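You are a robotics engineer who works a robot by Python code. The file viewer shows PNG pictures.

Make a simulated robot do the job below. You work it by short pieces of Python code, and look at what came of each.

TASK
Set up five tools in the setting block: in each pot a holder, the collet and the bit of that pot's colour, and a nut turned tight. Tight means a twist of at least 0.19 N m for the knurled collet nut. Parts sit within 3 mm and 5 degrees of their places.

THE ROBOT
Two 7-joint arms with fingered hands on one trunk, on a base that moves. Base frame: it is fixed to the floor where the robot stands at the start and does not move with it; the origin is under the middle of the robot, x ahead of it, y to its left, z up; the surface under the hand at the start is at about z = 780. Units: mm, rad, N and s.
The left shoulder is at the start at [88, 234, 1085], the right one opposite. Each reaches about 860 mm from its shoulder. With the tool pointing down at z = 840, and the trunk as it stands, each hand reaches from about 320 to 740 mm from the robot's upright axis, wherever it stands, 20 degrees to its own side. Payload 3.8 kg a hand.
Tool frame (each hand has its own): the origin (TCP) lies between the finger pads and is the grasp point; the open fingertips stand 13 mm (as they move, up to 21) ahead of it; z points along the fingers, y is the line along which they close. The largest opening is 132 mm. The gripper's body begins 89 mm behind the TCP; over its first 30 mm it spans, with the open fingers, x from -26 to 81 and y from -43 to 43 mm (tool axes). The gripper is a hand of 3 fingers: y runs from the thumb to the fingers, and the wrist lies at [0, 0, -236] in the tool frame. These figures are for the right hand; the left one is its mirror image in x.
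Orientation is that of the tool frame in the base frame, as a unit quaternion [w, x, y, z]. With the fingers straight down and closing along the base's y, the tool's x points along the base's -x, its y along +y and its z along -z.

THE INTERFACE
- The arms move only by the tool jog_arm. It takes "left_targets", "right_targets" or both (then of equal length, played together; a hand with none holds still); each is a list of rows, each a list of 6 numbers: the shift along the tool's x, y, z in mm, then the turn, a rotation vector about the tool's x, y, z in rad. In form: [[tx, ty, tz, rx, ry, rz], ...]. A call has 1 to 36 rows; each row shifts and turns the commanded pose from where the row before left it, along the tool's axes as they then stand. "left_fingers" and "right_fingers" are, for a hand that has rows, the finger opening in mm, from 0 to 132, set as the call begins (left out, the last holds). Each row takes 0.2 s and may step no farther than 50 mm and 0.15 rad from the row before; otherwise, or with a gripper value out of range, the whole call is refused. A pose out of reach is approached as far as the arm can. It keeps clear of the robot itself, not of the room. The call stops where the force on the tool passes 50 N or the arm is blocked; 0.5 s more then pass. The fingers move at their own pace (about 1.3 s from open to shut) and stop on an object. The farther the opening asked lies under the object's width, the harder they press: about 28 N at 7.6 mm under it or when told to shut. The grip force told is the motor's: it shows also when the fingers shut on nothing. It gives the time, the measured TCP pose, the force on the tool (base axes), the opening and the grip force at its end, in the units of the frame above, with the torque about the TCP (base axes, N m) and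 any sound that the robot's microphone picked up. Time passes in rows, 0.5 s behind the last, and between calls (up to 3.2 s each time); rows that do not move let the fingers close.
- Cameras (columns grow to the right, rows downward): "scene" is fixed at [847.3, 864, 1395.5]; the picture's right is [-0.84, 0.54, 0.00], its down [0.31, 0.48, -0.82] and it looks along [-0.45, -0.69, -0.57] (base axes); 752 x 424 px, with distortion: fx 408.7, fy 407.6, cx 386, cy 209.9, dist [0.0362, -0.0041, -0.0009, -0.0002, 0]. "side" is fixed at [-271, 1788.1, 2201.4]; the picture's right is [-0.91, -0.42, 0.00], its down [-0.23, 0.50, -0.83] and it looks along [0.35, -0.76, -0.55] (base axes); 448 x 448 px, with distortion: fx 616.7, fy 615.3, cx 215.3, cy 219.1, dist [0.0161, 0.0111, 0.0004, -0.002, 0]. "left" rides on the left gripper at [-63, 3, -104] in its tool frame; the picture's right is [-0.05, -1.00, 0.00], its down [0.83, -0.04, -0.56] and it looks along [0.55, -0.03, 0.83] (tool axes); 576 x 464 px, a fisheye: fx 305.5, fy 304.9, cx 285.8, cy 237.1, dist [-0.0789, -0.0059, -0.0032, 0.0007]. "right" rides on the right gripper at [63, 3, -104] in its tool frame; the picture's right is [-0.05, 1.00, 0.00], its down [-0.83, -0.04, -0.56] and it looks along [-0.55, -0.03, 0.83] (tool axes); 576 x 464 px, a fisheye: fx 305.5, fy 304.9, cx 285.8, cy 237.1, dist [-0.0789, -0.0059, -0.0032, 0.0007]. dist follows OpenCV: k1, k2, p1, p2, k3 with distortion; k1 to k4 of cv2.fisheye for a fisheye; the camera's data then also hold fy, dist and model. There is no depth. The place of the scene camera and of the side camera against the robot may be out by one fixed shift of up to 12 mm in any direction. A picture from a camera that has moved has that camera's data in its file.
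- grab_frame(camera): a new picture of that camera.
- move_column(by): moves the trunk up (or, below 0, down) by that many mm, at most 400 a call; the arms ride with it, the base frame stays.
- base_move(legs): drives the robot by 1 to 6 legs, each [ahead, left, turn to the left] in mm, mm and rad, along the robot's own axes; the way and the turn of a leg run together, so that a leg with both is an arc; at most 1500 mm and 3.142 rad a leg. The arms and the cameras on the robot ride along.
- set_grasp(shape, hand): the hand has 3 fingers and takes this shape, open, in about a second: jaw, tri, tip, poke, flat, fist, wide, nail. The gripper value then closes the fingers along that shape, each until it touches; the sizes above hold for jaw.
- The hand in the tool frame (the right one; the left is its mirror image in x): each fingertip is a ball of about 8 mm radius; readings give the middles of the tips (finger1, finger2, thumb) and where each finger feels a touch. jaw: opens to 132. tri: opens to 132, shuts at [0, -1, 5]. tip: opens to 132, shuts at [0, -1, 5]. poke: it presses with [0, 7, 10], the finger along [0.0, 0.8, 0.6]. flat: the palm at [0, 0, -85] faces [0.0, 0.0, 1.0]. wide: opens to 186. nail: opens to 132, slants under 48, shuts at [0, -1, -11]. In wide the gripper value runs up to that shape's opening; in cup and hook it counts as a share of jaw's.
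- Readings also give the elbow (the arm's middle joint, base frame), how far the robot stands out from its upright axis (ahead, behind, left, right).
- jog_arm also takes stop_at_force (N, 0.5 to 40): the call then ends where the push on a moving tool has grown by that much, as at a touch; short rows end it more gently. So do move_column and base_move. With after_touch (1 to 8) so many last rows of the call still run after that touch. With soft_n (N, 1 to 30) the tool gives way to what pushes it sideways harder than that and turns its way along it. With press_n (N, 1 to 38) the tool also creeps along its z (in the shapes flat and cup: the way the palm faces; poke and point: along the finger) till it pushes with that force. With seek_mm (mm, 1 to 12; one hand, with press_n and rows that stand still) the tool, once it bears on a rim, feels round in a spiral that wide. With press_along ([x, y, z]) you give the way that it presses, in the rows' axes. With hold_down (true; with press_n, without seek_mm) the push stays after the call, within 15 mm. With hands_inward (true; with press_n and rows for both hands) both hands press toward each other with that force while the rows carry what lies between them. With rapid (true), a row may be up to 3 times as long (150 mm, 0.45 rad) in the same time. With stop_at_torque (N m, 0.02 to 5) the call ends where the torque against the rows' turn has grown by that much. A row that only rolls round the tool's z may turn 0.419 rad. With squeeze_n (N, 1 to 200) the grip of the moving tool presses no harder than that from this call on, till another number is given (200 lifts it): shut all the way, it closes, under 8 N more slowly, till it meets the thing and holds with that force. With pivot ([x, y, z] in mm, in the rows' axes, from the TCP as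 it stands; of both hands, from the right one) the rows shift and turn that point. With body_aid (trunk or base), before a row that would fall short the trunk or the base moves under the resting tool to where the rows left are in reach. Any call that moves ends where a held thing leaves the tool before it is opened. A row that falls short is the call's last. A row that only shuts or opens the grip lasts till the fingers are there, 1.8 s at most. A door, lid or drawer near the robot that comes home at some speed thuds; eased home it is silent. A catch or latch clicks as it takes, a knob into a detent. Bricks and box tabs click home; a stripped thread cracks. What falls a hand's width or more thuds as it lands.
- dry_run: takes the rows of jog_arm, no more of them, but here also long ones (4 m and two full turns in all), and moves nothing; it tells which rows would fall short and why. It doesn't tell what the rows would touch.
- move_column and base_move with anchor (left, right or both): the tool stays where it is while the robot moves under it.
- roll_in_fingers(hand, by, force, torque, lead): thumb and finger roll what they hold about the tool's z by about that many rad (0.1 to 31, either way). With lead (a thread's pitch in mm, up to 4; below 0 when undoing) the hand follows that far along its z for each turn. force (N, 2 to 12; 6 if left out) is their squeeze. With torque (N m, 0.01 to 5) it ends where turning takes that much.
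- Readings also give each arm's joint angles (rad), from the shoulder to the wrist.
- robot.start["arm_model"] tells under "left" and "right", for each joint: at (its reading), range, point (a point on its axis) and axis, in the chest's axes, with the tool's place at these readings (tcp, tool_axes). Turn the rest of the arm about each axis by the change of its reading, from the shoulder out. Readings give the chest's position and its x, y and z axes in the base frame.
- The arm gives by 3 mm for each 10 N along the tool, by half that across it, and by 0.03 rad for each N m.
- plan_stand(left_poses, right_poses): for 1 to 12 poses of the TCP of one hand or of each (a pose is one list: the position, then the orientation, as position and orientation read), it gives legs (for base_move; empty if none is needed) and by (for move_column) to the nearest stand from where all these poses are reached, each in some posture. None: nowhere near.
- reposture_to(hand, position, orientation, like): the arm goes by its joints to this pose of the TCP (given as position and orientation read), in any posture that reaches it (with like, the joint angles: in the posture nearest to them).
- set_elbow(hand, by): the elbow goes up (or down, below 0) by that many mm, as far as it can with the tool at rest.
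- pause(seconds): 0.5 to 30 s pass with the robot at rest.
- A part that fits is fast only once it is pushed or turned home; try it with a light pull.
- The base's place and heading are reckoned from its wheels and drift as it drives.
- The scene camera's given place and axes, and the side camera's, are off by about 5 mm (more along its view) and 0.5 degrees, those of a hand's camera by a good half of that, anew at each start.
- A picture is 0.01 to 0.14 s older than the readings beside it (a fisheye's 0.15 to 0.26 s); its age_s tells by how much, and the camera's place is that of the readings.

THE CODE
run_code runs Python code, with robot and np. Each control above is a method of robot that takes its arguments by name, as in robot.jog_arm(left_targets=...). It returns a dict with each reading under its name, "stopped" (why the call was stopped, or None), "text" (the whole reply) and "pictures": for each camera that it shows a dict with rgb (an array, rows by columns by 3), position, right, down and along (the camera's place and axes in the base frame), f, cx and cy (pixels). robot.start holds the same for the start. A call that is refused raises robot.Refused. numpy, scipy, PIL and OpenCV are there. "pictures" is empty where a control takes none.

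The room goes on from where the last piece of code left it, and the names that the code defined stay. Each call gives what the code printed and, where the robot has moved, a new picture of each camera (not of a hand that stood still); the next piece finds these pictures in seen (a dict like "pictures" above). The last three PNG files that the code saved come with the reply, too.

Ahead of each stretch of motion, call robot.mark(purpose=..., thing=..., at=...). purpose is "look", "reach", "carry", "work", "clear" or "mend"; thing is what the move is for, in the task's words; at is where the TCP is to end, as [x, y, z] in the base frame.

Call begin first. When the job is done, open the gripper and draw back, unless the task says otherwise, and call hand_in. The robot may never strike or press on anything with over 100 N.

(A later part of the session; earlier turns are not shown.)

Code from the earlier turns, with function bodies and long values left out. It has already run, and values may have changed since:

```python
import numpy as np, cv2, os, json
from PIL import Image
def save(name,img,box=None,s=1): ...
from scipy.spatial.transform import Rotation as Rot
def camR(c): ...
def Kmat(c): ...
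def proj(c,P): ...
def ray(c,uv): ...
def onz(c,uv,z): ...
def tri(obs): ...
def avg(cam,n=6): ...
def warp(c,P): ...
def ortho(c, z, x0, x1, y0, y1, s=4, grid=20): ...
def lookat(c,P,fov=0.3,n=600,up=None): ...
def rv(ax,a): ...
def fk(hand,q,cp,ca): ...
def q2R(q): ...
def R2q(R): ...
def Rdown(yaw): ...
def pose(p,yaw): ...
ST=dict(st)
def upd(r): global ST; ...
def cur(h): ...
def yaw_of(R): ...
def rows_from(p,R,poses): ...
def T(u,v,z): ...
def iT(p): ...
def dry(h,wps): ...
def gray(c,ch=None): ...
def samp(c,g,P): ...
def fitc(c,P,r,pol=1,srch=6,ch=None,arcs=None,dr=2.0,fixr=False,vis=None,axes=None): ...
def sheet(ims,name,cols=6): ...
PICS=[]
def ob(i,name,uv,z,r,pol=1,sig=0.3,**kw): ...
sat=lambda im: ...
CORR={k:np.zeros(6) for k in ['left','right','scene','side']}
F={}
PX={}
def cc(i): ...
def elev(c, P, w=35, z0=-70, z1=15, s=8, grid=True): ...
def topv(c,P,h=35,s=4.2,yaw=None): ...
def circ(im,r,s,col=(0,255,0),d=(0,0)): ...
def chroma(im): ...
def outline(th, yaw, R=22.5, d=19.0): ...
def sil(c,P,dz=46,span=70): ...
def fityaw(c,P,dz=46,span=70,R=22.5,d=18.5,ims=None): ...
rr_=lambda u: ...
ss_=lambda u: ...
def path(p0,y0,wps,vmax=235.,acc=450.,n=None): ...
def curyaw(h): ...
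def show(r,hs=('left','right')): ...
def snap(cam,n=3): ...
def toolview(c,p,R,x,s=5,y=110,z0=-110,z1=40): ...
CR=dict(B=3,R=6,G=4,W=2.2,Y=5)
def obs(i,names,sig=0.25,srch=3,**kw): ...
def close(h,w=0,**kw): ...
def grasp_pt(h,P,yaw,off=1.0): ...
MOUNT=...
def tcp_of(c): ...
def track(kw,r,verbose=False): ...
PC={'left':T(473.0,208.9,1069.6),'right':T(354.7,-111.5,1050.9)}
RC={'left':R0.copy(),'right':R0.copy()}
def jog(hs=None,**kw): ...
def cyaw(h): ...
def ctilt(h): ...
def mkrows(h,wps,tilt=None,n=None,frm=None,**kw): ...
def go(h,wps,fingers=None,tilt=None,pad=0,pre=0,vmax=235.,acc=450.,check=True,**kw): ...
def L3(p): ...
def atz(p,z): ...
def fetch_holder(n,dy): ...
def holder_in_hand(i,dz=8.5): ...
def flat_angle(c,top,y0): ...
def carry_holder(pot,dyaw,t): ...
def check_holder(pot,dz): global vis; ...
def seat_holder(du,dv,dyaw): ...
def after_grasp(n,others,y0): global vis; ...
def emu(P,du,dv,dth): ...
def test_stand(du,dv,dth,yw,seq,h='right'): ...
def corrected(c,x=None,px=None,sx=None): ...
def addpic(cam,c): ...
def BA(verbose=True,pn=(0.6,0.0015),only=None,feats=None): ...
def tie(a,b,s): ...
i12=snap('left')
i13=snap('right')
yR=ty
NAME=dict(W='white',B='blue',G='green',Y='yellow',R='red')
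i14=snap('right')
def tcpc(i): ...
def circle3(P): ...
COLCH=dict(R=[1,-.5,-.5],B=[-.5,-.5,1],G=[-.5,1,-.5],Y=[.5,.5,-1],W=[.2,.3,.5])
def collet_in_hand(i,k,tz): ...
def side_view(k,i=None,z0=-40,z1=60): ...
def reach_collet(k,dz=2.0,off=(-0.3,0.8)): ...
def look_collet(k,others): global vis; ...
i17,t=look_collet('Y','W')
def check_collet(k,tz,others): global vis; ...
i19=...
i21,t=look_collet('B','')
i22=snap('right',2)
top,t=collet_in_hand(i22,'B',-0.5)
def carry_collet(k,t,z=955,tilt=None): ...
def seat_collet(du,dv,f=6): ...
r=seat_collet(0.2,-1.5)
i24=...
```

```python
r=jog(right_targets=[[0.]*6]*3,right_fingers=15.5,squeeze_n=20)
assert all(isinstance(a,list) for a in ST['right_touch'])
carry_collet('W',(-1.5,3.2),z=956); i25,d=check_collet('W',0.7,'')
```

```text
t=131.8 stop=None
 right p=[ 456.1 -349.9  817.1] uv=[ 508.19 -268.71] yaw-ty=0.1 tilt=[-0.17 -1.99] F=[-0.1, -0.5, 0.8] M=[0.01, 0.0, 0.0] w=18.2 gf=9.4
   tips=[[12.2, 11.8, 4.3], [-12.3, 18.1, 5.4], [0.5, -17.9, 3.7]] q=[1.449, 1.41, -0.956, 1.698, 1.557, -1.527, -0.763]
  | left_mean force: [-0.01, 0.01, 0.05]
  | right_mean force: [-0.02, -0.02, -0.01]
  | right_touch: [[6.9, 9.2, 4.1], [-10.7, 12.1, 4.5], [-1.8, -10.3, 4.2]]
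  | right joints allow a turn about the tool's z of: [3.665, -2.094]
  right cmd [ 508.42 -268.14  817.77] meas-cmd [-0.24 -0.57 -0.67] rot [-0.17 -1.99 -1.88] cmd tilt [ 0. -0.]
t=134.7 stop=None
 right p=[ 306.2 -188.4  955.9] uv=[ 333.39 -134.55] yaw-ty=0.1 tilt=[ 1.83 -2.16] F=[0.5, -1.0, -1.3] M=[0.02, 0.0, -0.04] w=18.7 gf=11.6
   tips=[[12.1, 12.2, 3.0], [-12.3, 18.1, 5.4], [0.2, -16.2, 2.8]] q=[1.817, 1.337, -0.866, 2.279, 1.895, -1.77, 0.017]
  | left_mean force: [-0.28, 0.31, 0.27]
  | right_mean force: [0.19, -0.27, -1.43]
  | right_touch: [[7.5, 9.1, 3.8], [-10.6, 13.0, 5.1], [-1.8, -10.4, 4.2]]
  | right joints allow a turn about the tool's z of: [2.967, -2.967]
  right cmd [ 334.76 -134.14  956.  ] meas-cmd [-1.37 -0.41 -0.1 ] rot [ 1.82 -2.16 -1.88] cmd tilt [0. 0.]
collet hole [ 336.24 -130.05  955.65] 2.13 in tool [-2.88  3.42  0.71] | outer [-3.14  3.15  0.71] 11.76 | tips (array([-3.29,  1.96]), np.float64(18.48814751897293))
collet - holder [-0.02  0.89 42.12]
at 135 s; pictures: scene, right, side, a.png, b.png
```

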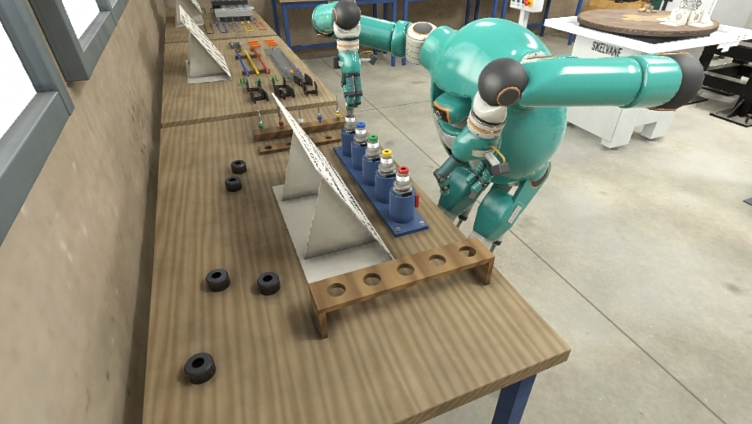

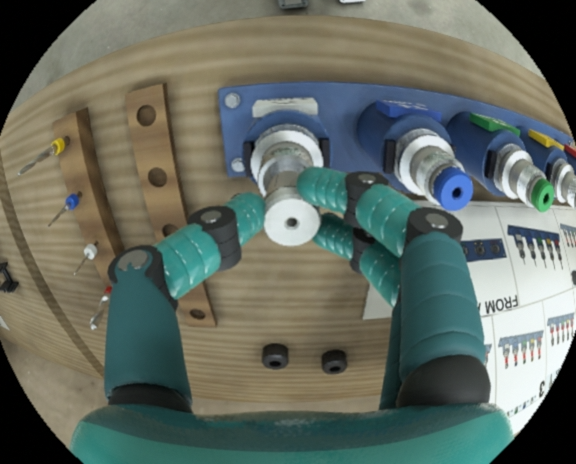

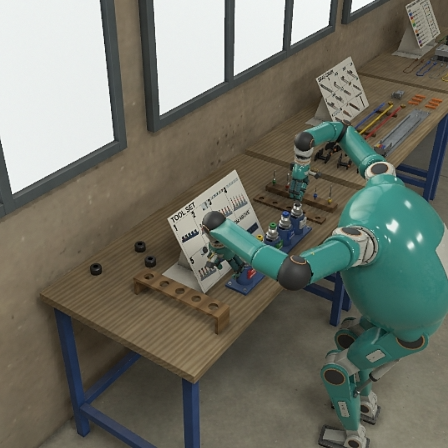

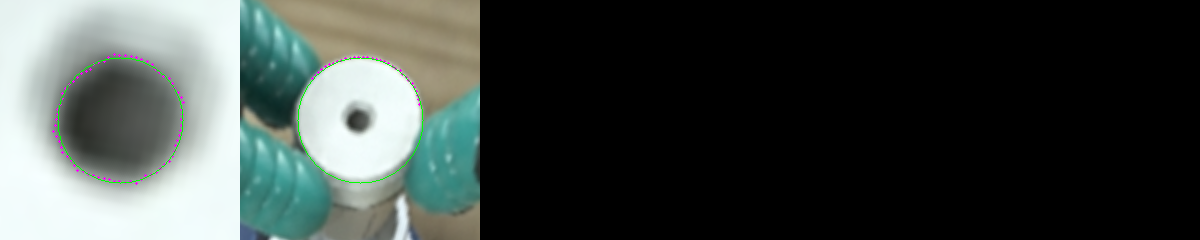

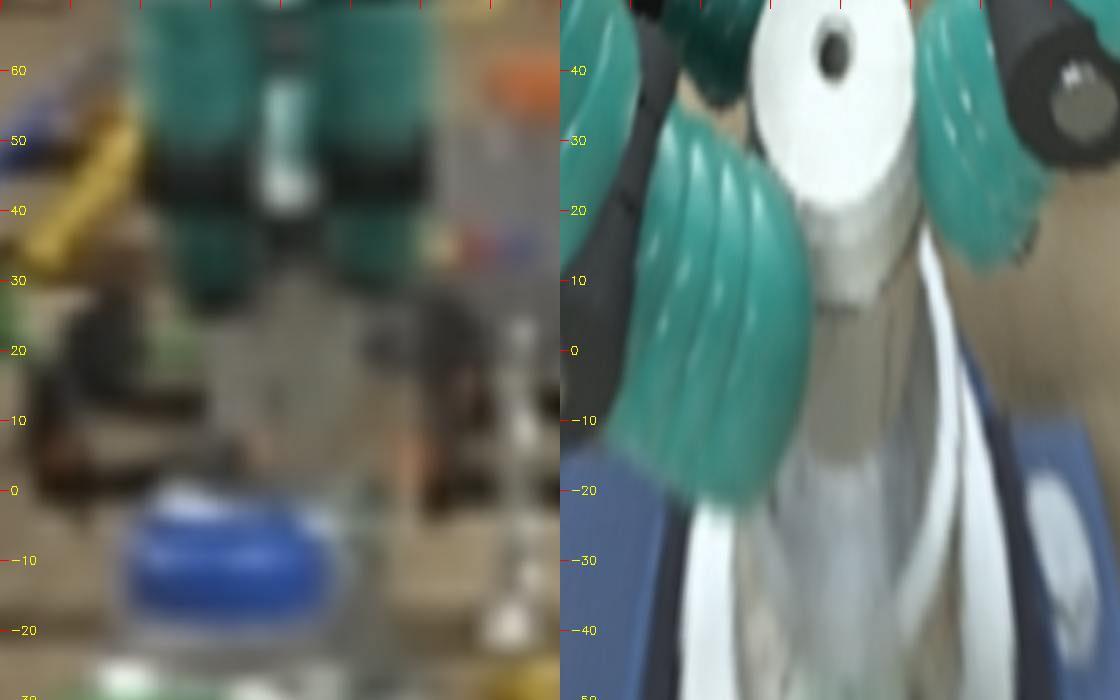

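```python
r=seat_collet(0.6,-1.8)
for k,n in enumerate('YBWRG'): F['b'+n]=T(305.5+68*k,-370.3,822)
ims=[]
for i,n in [(i21,'bY'),(i14,'bY'),(i14,'bB'),(i19,'bB'),(i19,'bW'),(i24,'bW'),(i24,'bR'),(i17,'bR'),(i17,'bG'),(i13,'bG')]:
    ims.append(elev(cc(i),F[n],w=17,z0=-35,z1=35,s=8))
sheet(ims,'a.png',5)
```

```text
t=136.9 stop=stopped in row 9 (right hand): the force on the tool changed by as much as was asked; the commanded pose now lies on the row's line, as far along as the tool got
 right p=[ 308.  -188.7  927.5] uv=[ 335.22 -134.54] yaw-ty=0.1 tilt=[-0.17 -1.99] F=[-1.3, 0.7, -1.0] M=[0.0, -0.01, 0.02] w=19.0 gf=12.8
   tips=[[12.1, 12.2, 3.0], [-12.1, 16.7, 4.8], [0.0, -17.5, 3.7]] q=[1.751, 1.337, -0.888, 2.309, 1.822, -1.724, 0.014]
  | right_touch: [[6.8, 8.0, 2.5], [-9.7, 11.3, 5.3], [-2.0, -11.0, 3.3]]
  | right joints allow a turn about the tool's z of: [2.967, -2.967]
  | stopped in row 9 (right hand): the force on the tool changed by as much as was asked; the commanded pose now lies on the row's line, as far along as the tool got
  right cmd [ 335.36 -135.94  927.5 ] meas-cmd [-0.14  1.4   0.  ] rot [-0.17 -1.99 -1.88] cmd tilt [-0.  0.]
at 137 s; pictures: scene, right, side, a.png
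```

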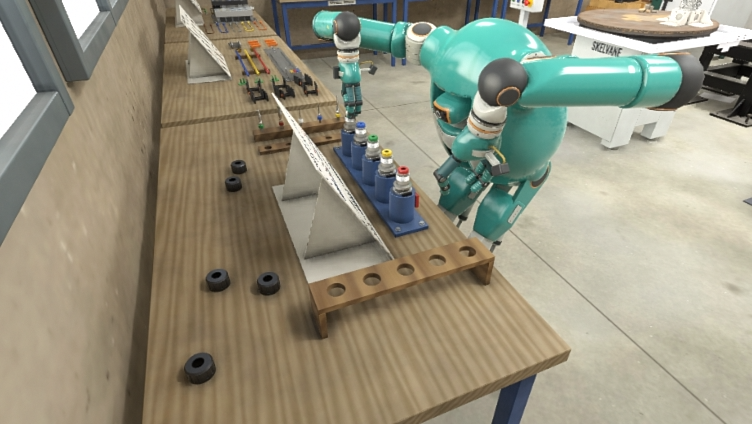

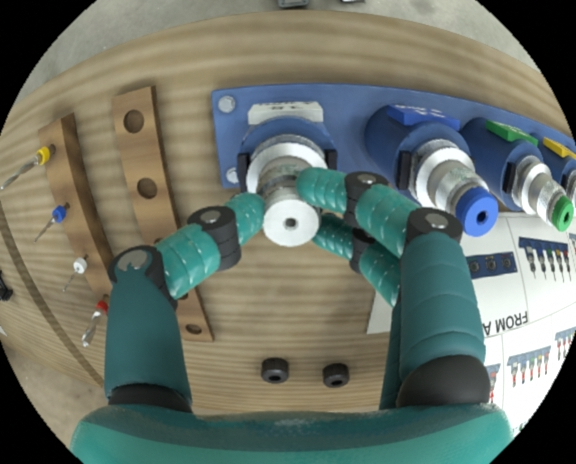

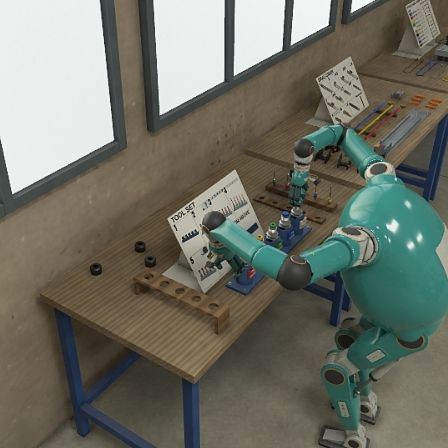

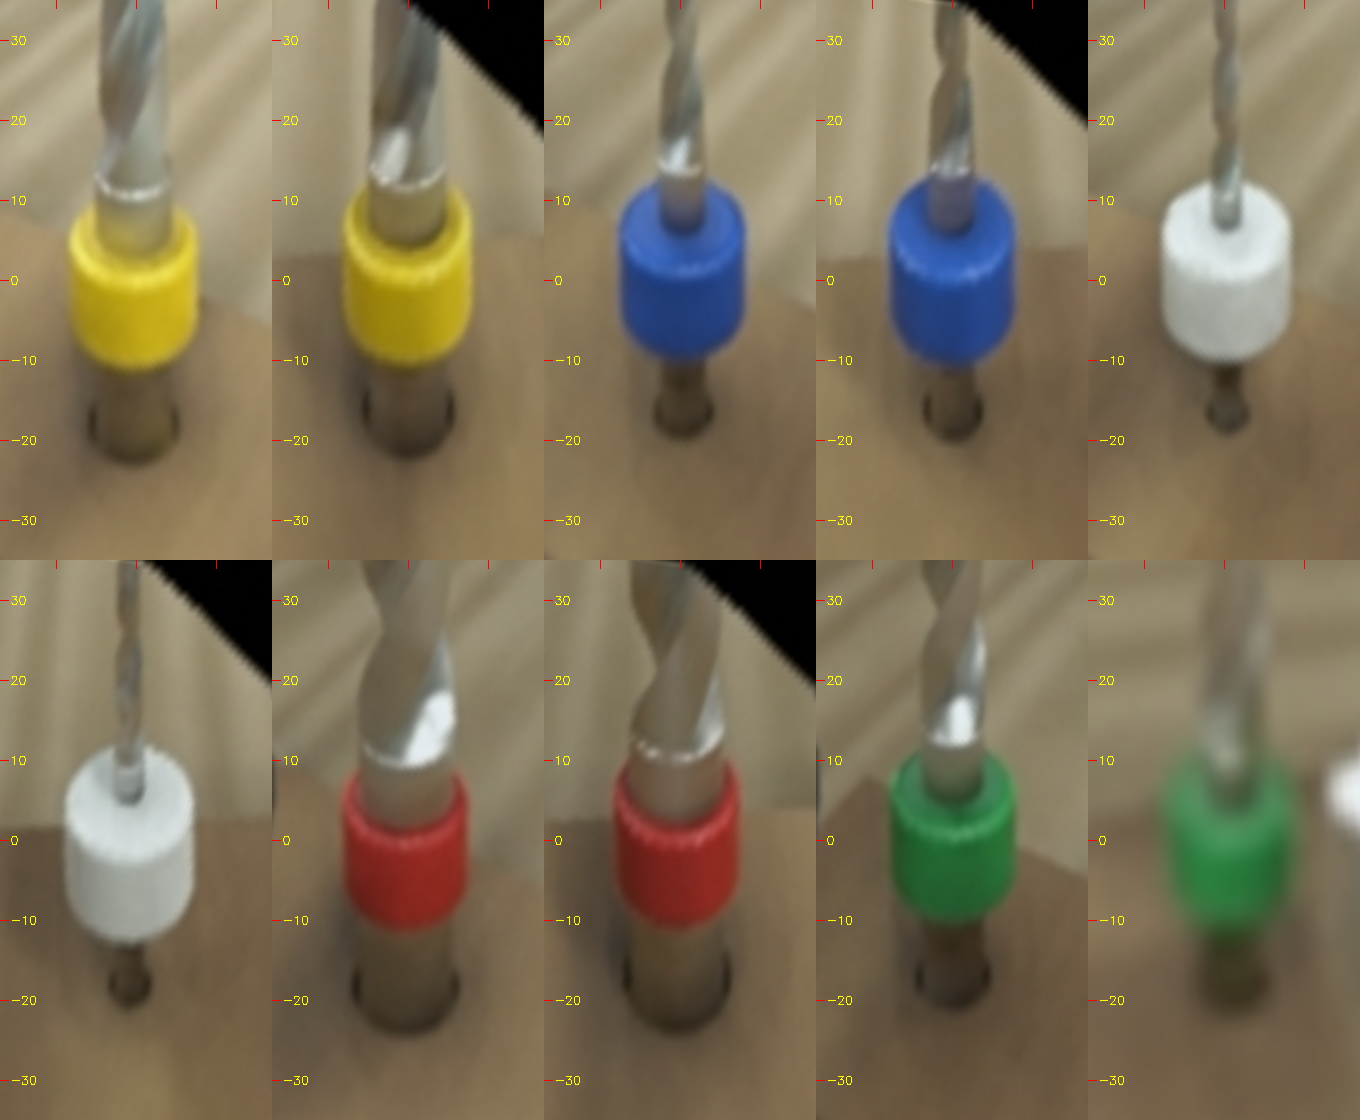

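```python
for k,n in enumerate('YBWRG'): F['b'+n]=T(305.5+68*k,-370.3,823)
TIP=dict(Y=72,B=53,W=44,R=63,G=58); DIA=dict(Y=10,B=6,W=4,R=12,G=8)
def reach_bit(k,zc,dz=6.5,off=(-0.5,3.3)):
    g=F['b'+k]+[0,0,dz]-Rdown(yR)@np.array([off[0],off[1],0])
    robot.mark(purpose='reach',thing=NAME[k]+' bit',at=L3(g))
    p=PC['right']; y0=cyaw('right'); u0,u1=iT(p)[0],iT(g)[0]; zt=823+TIP[k]+35
    wps=[(atz(p,zc),y0,130,14)]
    if iT(p)[1]>-100: wps.append((T(u0+(u1-u0)*0.25,-200,zc),yR,None,55))
    wps+=[(atz(g,zt+12),yR,None,16),(g+[0,0,10],yR,80,3),(g,yR,25)]
    go('right',wps,fingers=32,pre=2)
reach_bit('R',962)
def bitviews(i,P,name='a.png'):
    p,R=tcpc(i)
    Image.fromarray(toolview(cc(i),p,R,0,s=9,y=40,z0=-85,z1=60)).save(name)
i26=snap('right',3); bitviews(i26,None); print(iT(tcp_of(PICS[i26])[0]))
save('b.png',PICS[i26]['rgb'],(200,130,380,400),5)
```

```text
t=142.1 stop=None
 right p=[ 439.4 -453.1  827.7] uv=[ 508.98 -373.25] yaw-ty=0.1 tilt=[-0.17 -1.99] F=[0.2, -0.6, 0.7] M=[-0.02, -0.01, -0.01] w=32.0 gf=0.2
   tips=[[11.9, 24.7, 4.8], [-11.4, 24.5, 5.8], [-0.5, -25.2, 3.7]] q=[1.346, 1.599, -0.927, 1.597, 1.655, -1.463, -1.04]
  | right joints allow a turn about the tool's z of: [4.014, -1.92]
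  right cmd [ 509.  -373.6  829.5] meas-cmd [-0.02  0.35 -1.8 ] rot [-0.17 -1.99 -1.88] cmd tilt [-0.  0.]
[ 507.87 -371.32  827.11]
at 142 s; pictures: scene, right, side, a.png, b.png
```

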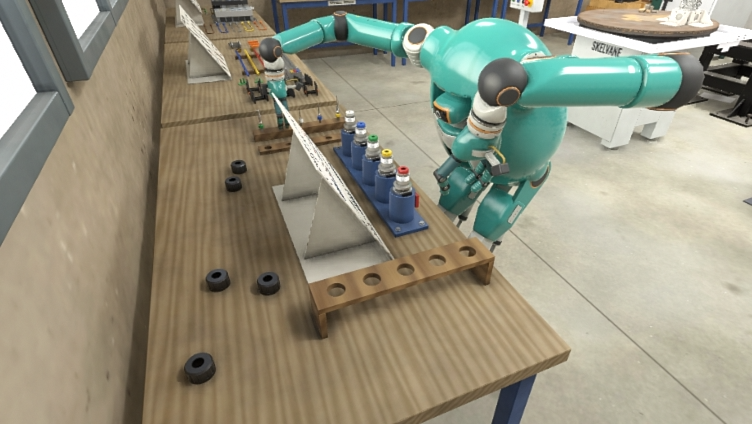

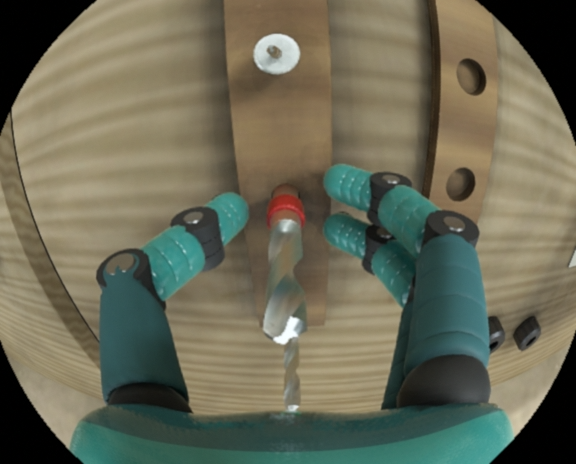

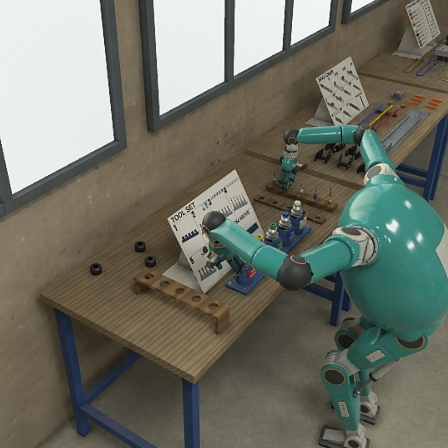

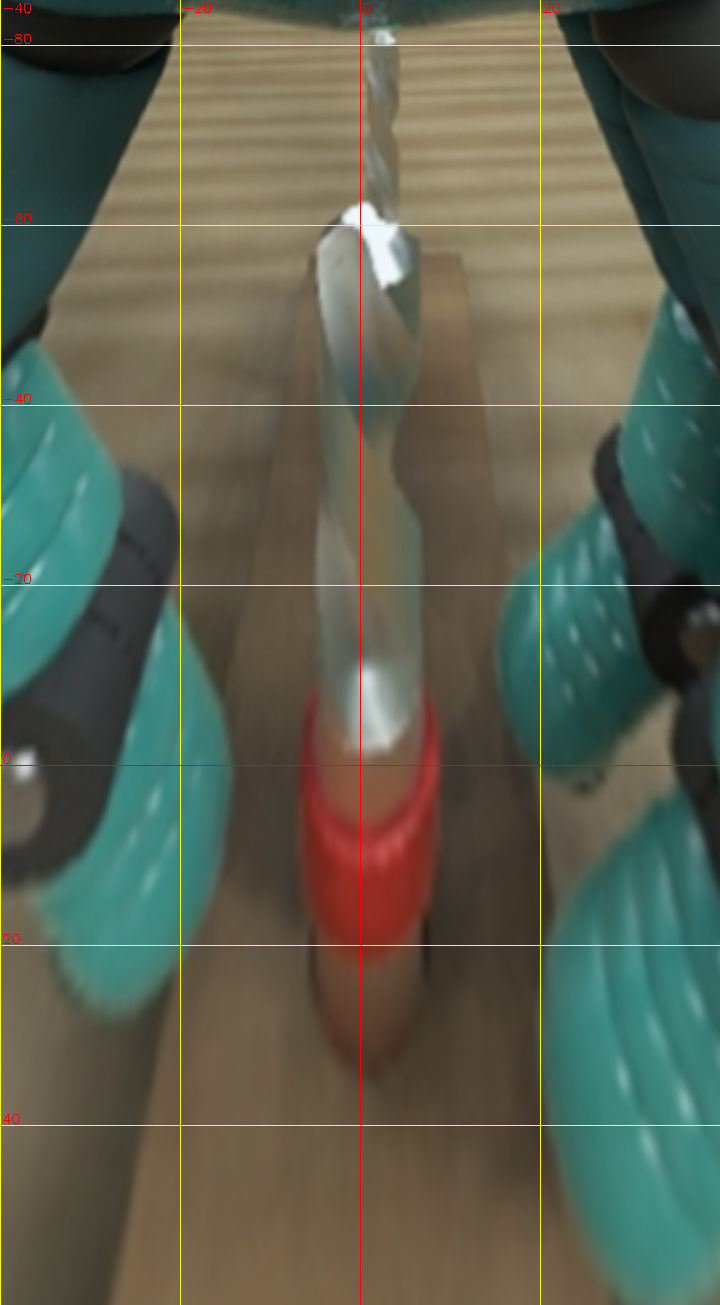

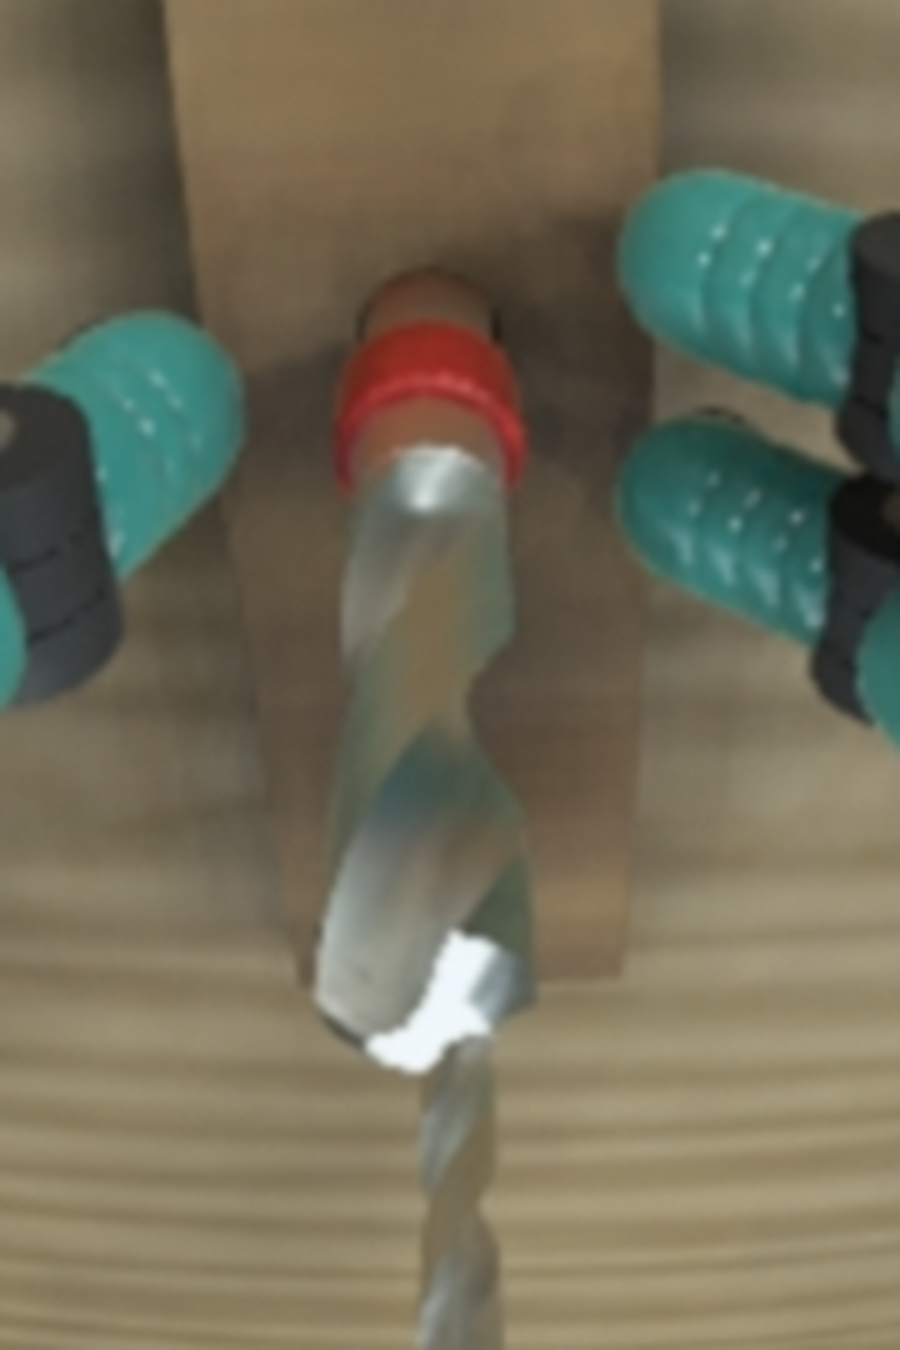

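```python
def toolcam(c):
    """the camera in its own tool frame"""
    t,Rm=MOUNT[c['cam']]; x=CORR[c['cam']]; R=Rm@Rot.from_rotvec(x[3:]).as_matrix()
    d=dict(c); d.update(position=t+Rm@x[:3],right=R[:,0],down=R[:,1],along=R[:,2]); return d
tc=toolcam(PICS[i26]); vis=[]
w=fitc(tc,[66,1,-1],8,-1,srch=4,vis=vis,ch=COLCH['W']); print('white top',w[:2])
for tz in (-2.5,-1,0.5):
    o=fitc(tc,[0,1,tz+11],7.9,-1,srch=3,vis=vis,ch=COLCH['R'],arcs=[(-75,75)],fixr=True); print(tz,'red bottom edge',o[:2])
sheet(vis,'a.png',4)
```

```text
white top (array([65.62,  1.04, -1.  ]), np.float64(7.841015212028003))
-2.5 red bottom edge (array([-1.59,  0.95,  8.5 ]), 7.9)
-1 red bottom edge (array([-2.28,  0.88, 10.  ]), 7.9)
0.5 red bottom edge (array([-2.97,  0.84, 11.5 ]), 7.9)
at 142 s; pictures: a.png
```

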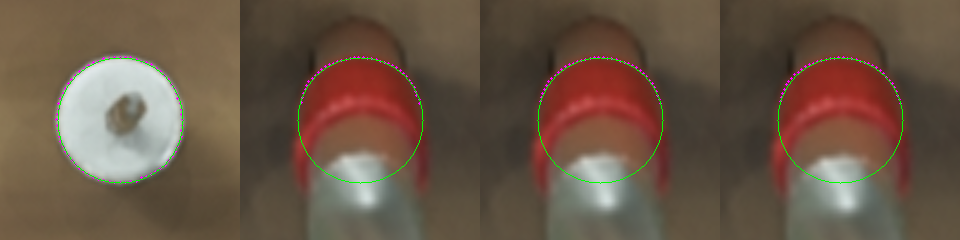

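```python
go('right',[(PC['right']+T(2.0,-2.3,0.8),yR,25)],check=False)
def collar_tool(c,k,zb=10.2,g=(0,2)):
    o=fitc(toolcam(c),[g[0],g[1],zb],7.9,-1,srch=3,vis=vis,ch=COLCH[k],arcs=[(-75,40)],fixr=True); return o[0]
vis=[]; i27=snap('right',2); print(collar_tool(PICS[i27],'R',11), fitc(toolcam(PICS[i27]),[67,3,0],8,-1,srch=4,vis=vis,ch=COLCH['W'])[:2])
r=jog(right_targets=[[0.]*6]*4,right_fingers=5.5,squeeze_n=18)
i28=snap('right',3); bitviews(i28,None); print(collar_tool(PICS[i28],'R',11),circle3(ST['right_fingertips']))
save('b.png',PICS[i28]['rgb'],(200,130,380,400),5)
```

```text
t=142.6 stop=None
 right p=[ 441.5 -454.6  829.3] uv=[ 511.3  -374.38] yaw-ty=0.1 tilt=[-0.17 -1.99] F=[-0.1, 0.9, 0.5] M=[0.01, 0.02, -0.01] w=32.0 gf=0.0
   tips=[[11.9, 24.7, 4.8], [-11.4, 24.5, 5.8], [-0.5, -25.2, 3.7]] q=[1.349, 1.595, -0.925, 1.583, 1.655, -1.468, -1.051]
  | right joints allow a turn about the tool's z of: [4.014, -1.92]
  right cmd [ 511.  -375.9  830.3] meas-cmd [ 0.3   1.52 -1.  ] rot [-0.17 -1.99 -1.88] cmd tilt [ 0. -0.]
[-1.47  2.61 11.  ] (array([67.03,  2.7 ,  0.  ]), np.float64(7.9325301085414734))
t=144.5 stop=None
 right p=[ 441.4 -454.6  829.2] uv=[ 511.2  -374.39] yaw-ty=0.1 tilt=[-0.17 -1.99] F=[-0.4, 0.1, 0.5] M=[-0.01, -0.02, -0.01] w=7.2 gf=9.4
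   tips=[[12.3, 10.0, 5.2], [-12.4, 11.0, 5.5], [0.3, -11.6, 3.2]] q=[1.349, 1.595, -0.925, 1.585, 1.653, -1.468, -1.051]
  | left_mean force: [-0.18, 0.11, -0.2]
  | right_mean force: [-0.19, 0.01, -0.08]
  | right_touch: [[6.6, 6.3, 5.3], [-6.8, 6.8, 4.6], [0.3, -4.9, 4.5]]
  | right joints allow a turn about the tool's z of: [4.014, -1.92]
  right cmd [ 511.  -375.9  830.3] meas-cmd [ 0.2   1.51 -1.1 ] rot [-0.17 -1.99 -1.88] cmd tilt [ 0. -0.]
[-3.86  4.44 11.  ] (array([-0.36,  2.9 ]), np.float64(14.513657908424117))
at 145 s; pictures: scene, right, side, a.png, b.png
```

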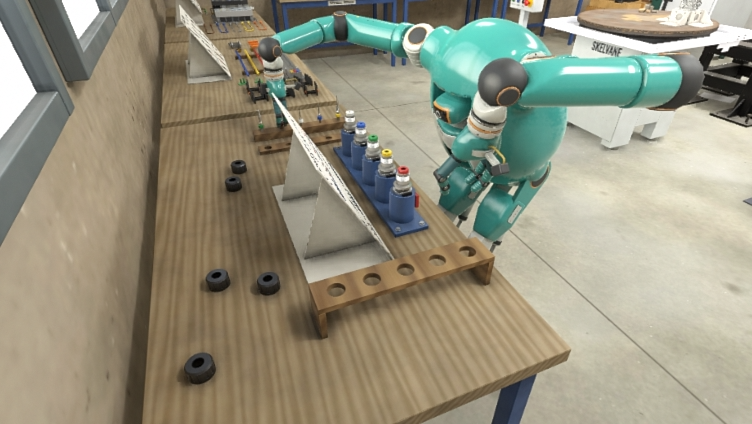

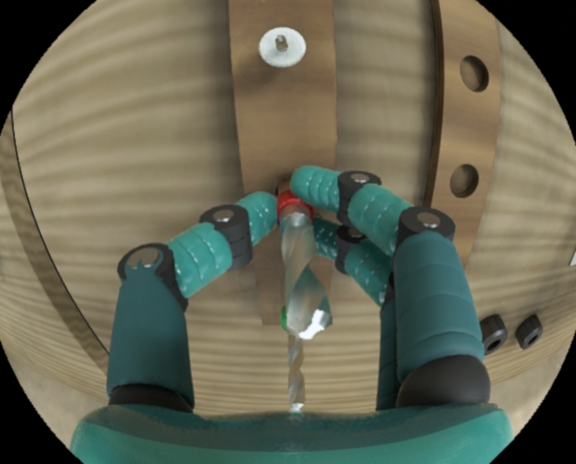

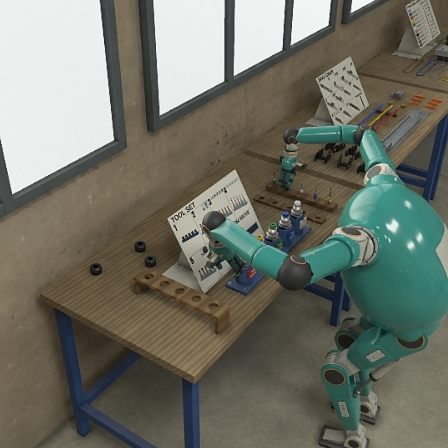

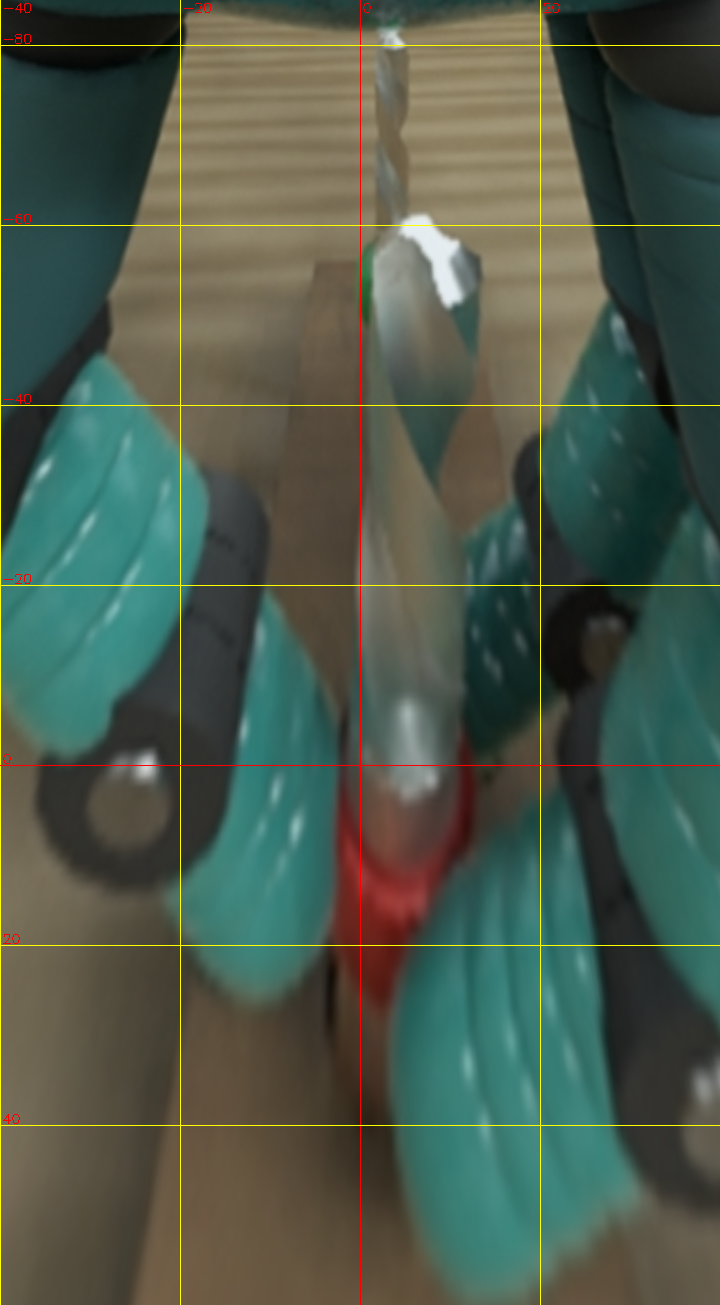

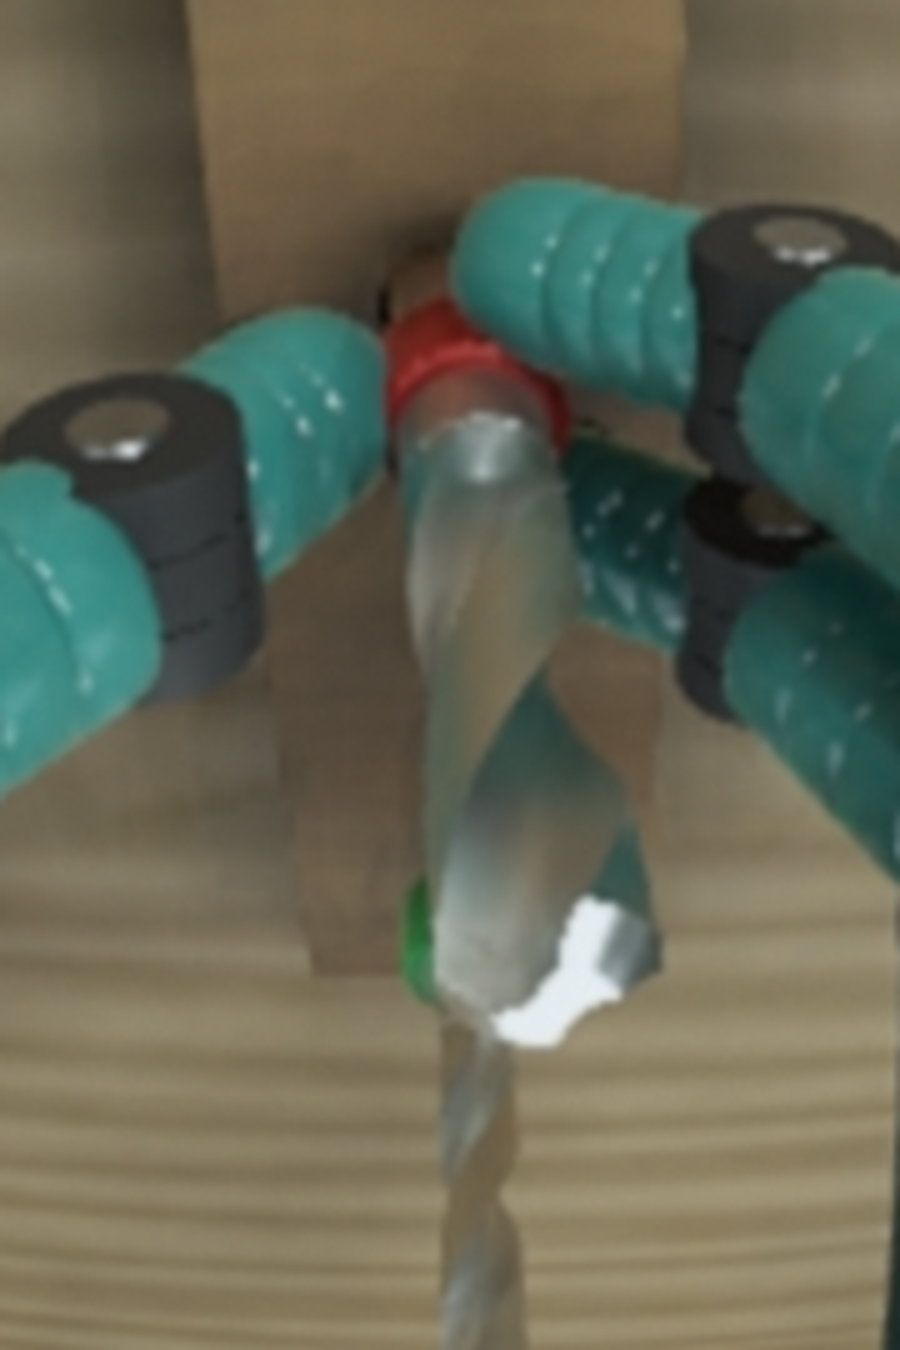

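```python
for k in 'WBGYR': F['k'+k]=atz(F['t'+k],F['t'+k][2]+14.6)
def carry_bit(k,t,tilt,gap=6,zs=48):
    p=PC['right']; Rt=Rdown(yR)@Rot.from_rotvec(tilt).as_matrix(); tgt=atz(F['k'+k]-Rt@np.array(t),F['k'+k][2]+zs+gap)
    robot.mark(purpose='carry',thing='%s bit into the %s collet'%(NAME[k],NAME[k]),at=L3(atz(tgt,940)))
    u0=iT(p)[0]; u1=iT(tgt)[0]; zc=tgt[2]+20
    wps=[(p+[0,0,30],yR,45,4),(atz(p,900),yR,130,25),(T(u1+(u0-u1)*0.25,-235,zc),yR,None,50),(atz(tgt,zc),yR,None,14),(tgt,yR,30)]
    pl=path(p,yR,wps); poses=[]
    for pp,yy in pl:
        w=np.clip((pp[2]-p[2]-35)/110,0,1); poses.append((pp,Rdown(yy)@Rot.from_rotvec(np.array(tilt)*w).as_matrix()))
    rows=rows_from(PC['right'],RC['right'],poses)+[[0.]*6]*2
    t_=robot.dry_run(right_targets=rows)['text']; assert t_.startswith('every'),t_
    return jog(right_targets=rows)
carry_bit('R',(0.3,4.8,6),[-0.035,0,0])
def bit_check(k):
    i=snap('right',4); p,R=tcpc(i); print('TCP by camera',iT(p))
    cL_=corrected(dict(avg('left',4),cam='left'),None,PX.get(i12))
    Image.fromarray(toolview(cc(i),p,R,0,s=7,y=35,z0=-80,z1=90)).save('a.png')
    Image.fromarray(elev(cL_,F['k'+k],w=35,z0=-30,z1=120,s=8)).save('b.png')
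    save('c.png',PICS[i]['rgb'],(225,110,355,260),8)
    return i,cL_
i29,cL_=bit_check('R')
```

```text
t=149.7 stop=None
 right p=[373.7 185.6 981.3] uv=[337.4  245.47] yaw-ty=0.1 tilt=[-40.04   1.33] F=[-0.6, -0.5, -1.0] M=[-0.01, 0.0, 0.03] w=8.1 gf=10.2
   tips=[[12.3, 10.0, 5.2], [-12.4, 11.0, 5.5], [0.3, -11.6, 3.2]] q=[2.327, 0.211, -1.206, 1.127, 1.756, -1.691, 0.047]
  | left_mean force: [-0.07, 0.44, -0.21]
  | right_mean force: [-0.55, -0.11, -0.46]
  | right_touch: [[7.7, 7.6, 3.5], [-6.9, 8.2, 4.5], [-0.7, -4.7, 3.2]]
  | right joints allow a turn about the tool's z of: [2.967, -2.967]
  right cmd [335.93 244.16 982.14] meas-cmd [ 1.47  1.31 -0.84] rot [-5.04  1.39 -1.69] cmd tilt [-35.  -0.]
TCP by camera [336.92 245.15 981.6 ]
at 150 s; pictures: scene, right, side, a.png, b.png, c.png
```

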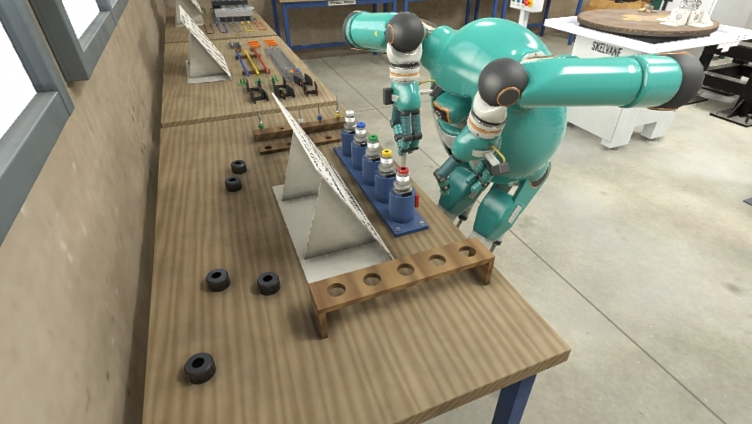

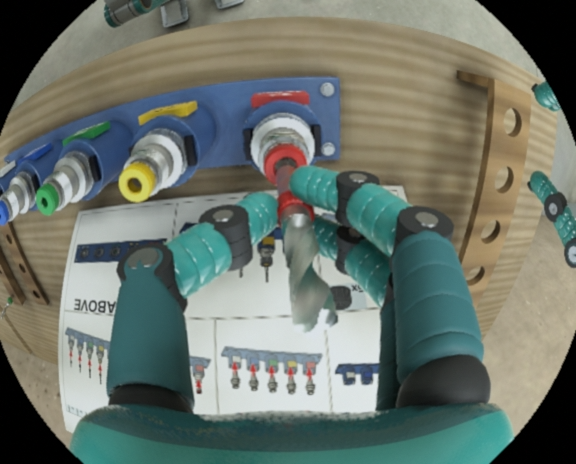

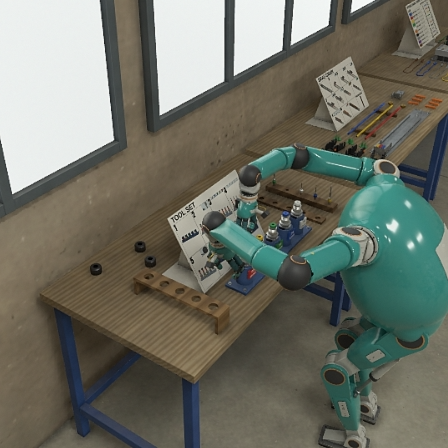

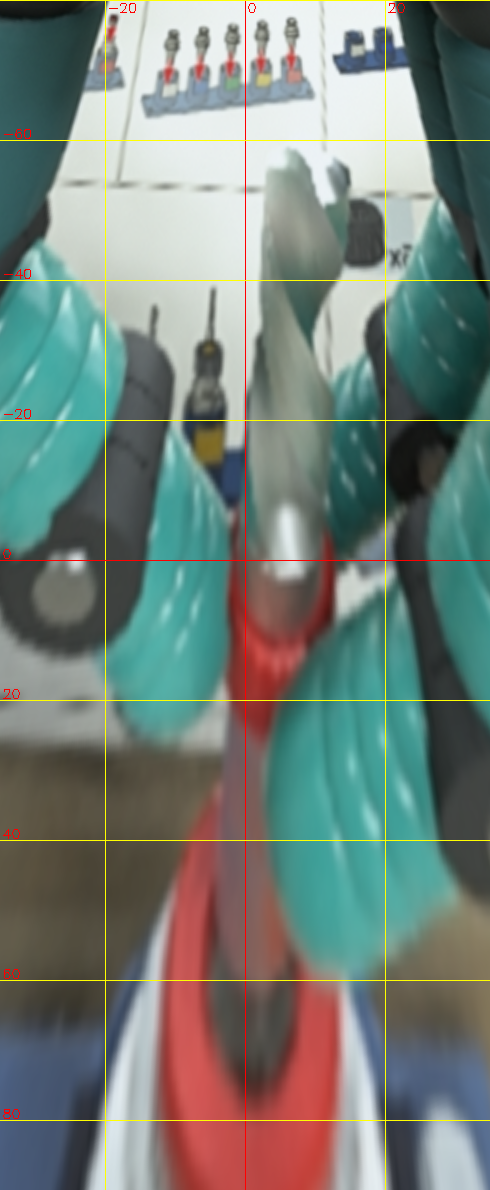

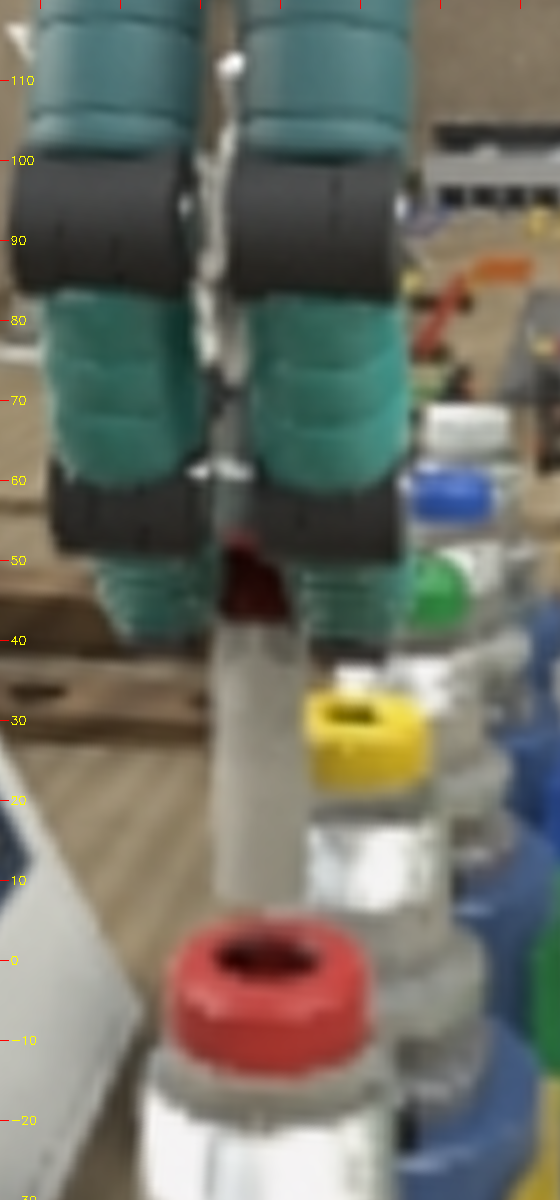

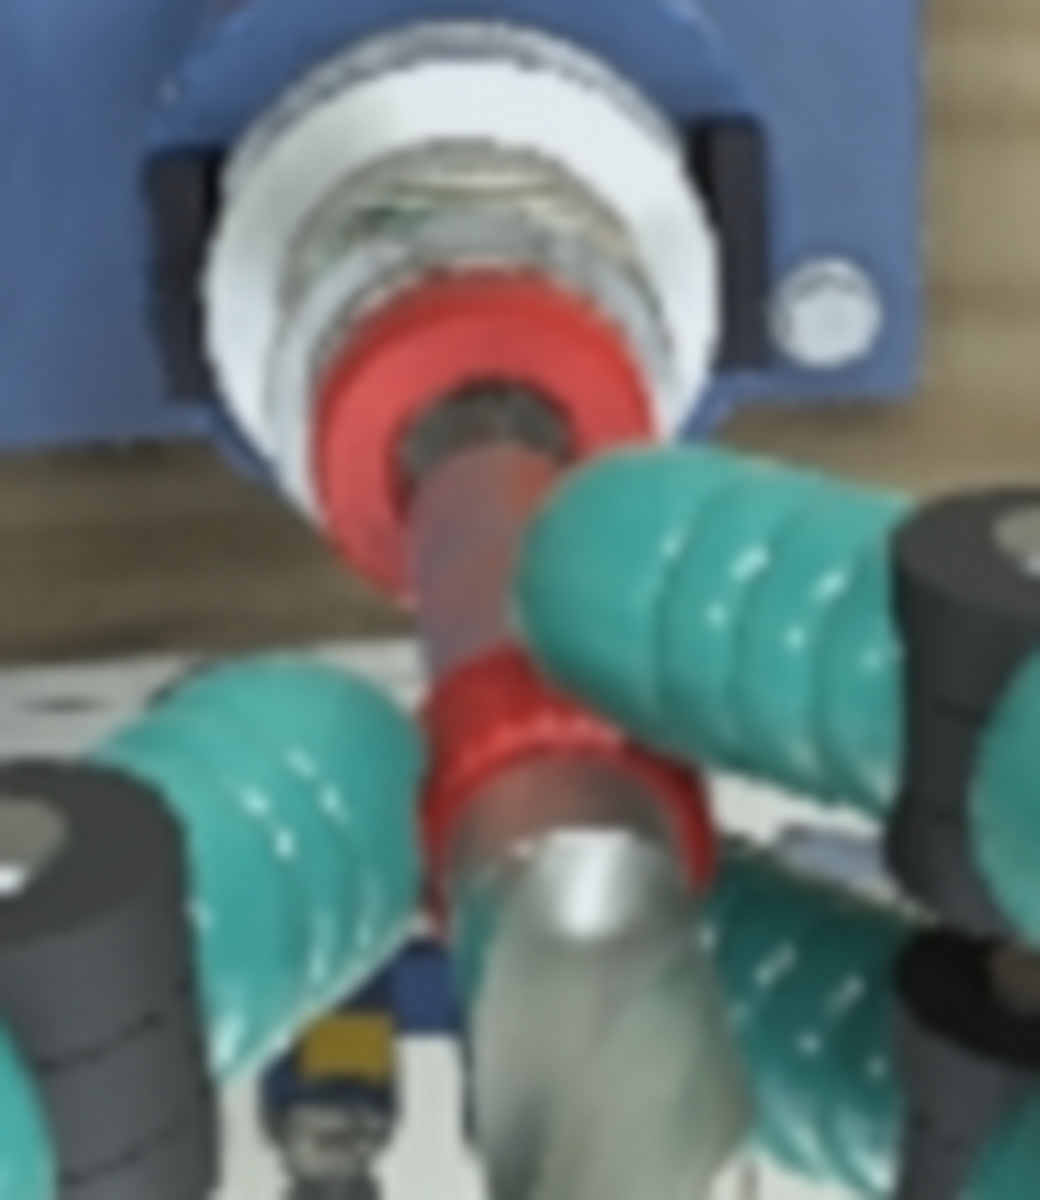

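```python
SH=35.; 
def bit_model(k,C,a):
    a=np.array([a[0],a[1],1.]); a/=np.linalg.norm(a); e1=np.cross([0,1,0],a); e1/=np.linalg.norm(e1); e2=np.cross(a,e1)
    return np.array(C,float),a,e1,e2
def draw_bit(k,c,C,a,box,s,im=None,col=(0,255,0)):
    """c: camera in the frame of C and a"""
    C,a,e1,e2=bit_model(k,C,a)
    if im is None: im=np.array(Image.fromarray(c['rgb']).crop(box).resize((int((box[2]-box[0])*s),int((box[3]-box[1])*s)),Image.BICUBIC))
    px=lambda P:(((proj(c,P)+0.5-np.array(box[:2]))*s-0.5)*16).astype(np.int32)
    th=np.radians(np.arange(0,360,6.)); r=DIA[k]/2
    for d,rr,half in [(-5.5,8,0),(5.5,8,1),(5.5+SH,r,1),(-TIP[k]+1,r,0)]:
        pts=C+d*a+rr*(np.cos(th)[:,None]*e1+np.sin(th)[:,None]*e2)
        if half: pts=pts[np.r_[45:60,0:16]]
        for q in px(pts): cv2.circle(im,tuple(int(v) for v in q),16,col,-1,cv2.LINE_AA,4)
    n=np.cross(a,C-c['position']); n/=np.linalg.norm(n)
    for sg in(-1,1):
        ds=np.r_[np.arange(-TIP[k]+1,-5,2.),np.arange(12,5.5+SH,2.)]
        for q in px(C+ds[:,None]*a+sg*r*n): cv2.circle(im,tuple(int(v) for v in q),16,col,-1,cv2.LINE_AA,4)
    return im
def hole_in_tool(i,k):
    c=cc(i); p,R=tcpc(i)
    h=fitc(c,F['k'+k],CR[k]+0.1,1,srch=3,vis=vis,ch=sat,arcs=[(105,235)],fixr=True,dr=1.5)
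    o=fitc(c,F['k'+k],12.2,-1,srch=3,vis=vis,ch=COLCH[k],arcs=[(235,300),(60,110)],fixr=True)
    print('hole-map',iT(h[0]-F['k'+k]),'cap-map',iT(o[0]-F['k'+k])); return h[0],o[0]
def bit_eval(i,k,C,a,H):
    p,R=tcpc(i); C_,a_,_,_=bit_model(k,C,a); B=p+R@(C_+(5.5+SH)*a_); w=R@a_
    print('end - hole',iT(B-H),'world lean (u,v per down) mrad',iT(w)[:2]*1e3); return B,w
vis=[]; H,Ho=hole_in_tool(i29,'R'); sheet(vis,'b.png',2)
tc=toolcam(PICS[i29]); C=(0.3,5.1,6.2); a=(0.0,-0.064)
Image.fromarray(draw_bit('R',tc,C,a,(250,135,345,345),6.5)).save('a.png'); bit_eval(i29,'R',C,a,H)
```

```text
hole-map [-0.74 -0.16  0.  ] cap-map [-1.01 -0.83  0.  ]
end - hole [1.63 0.51 6.98] world lean (u,v per down) mrad [ -1.92 -23.89]
at 150 s; pictures: b.png, a.png
```

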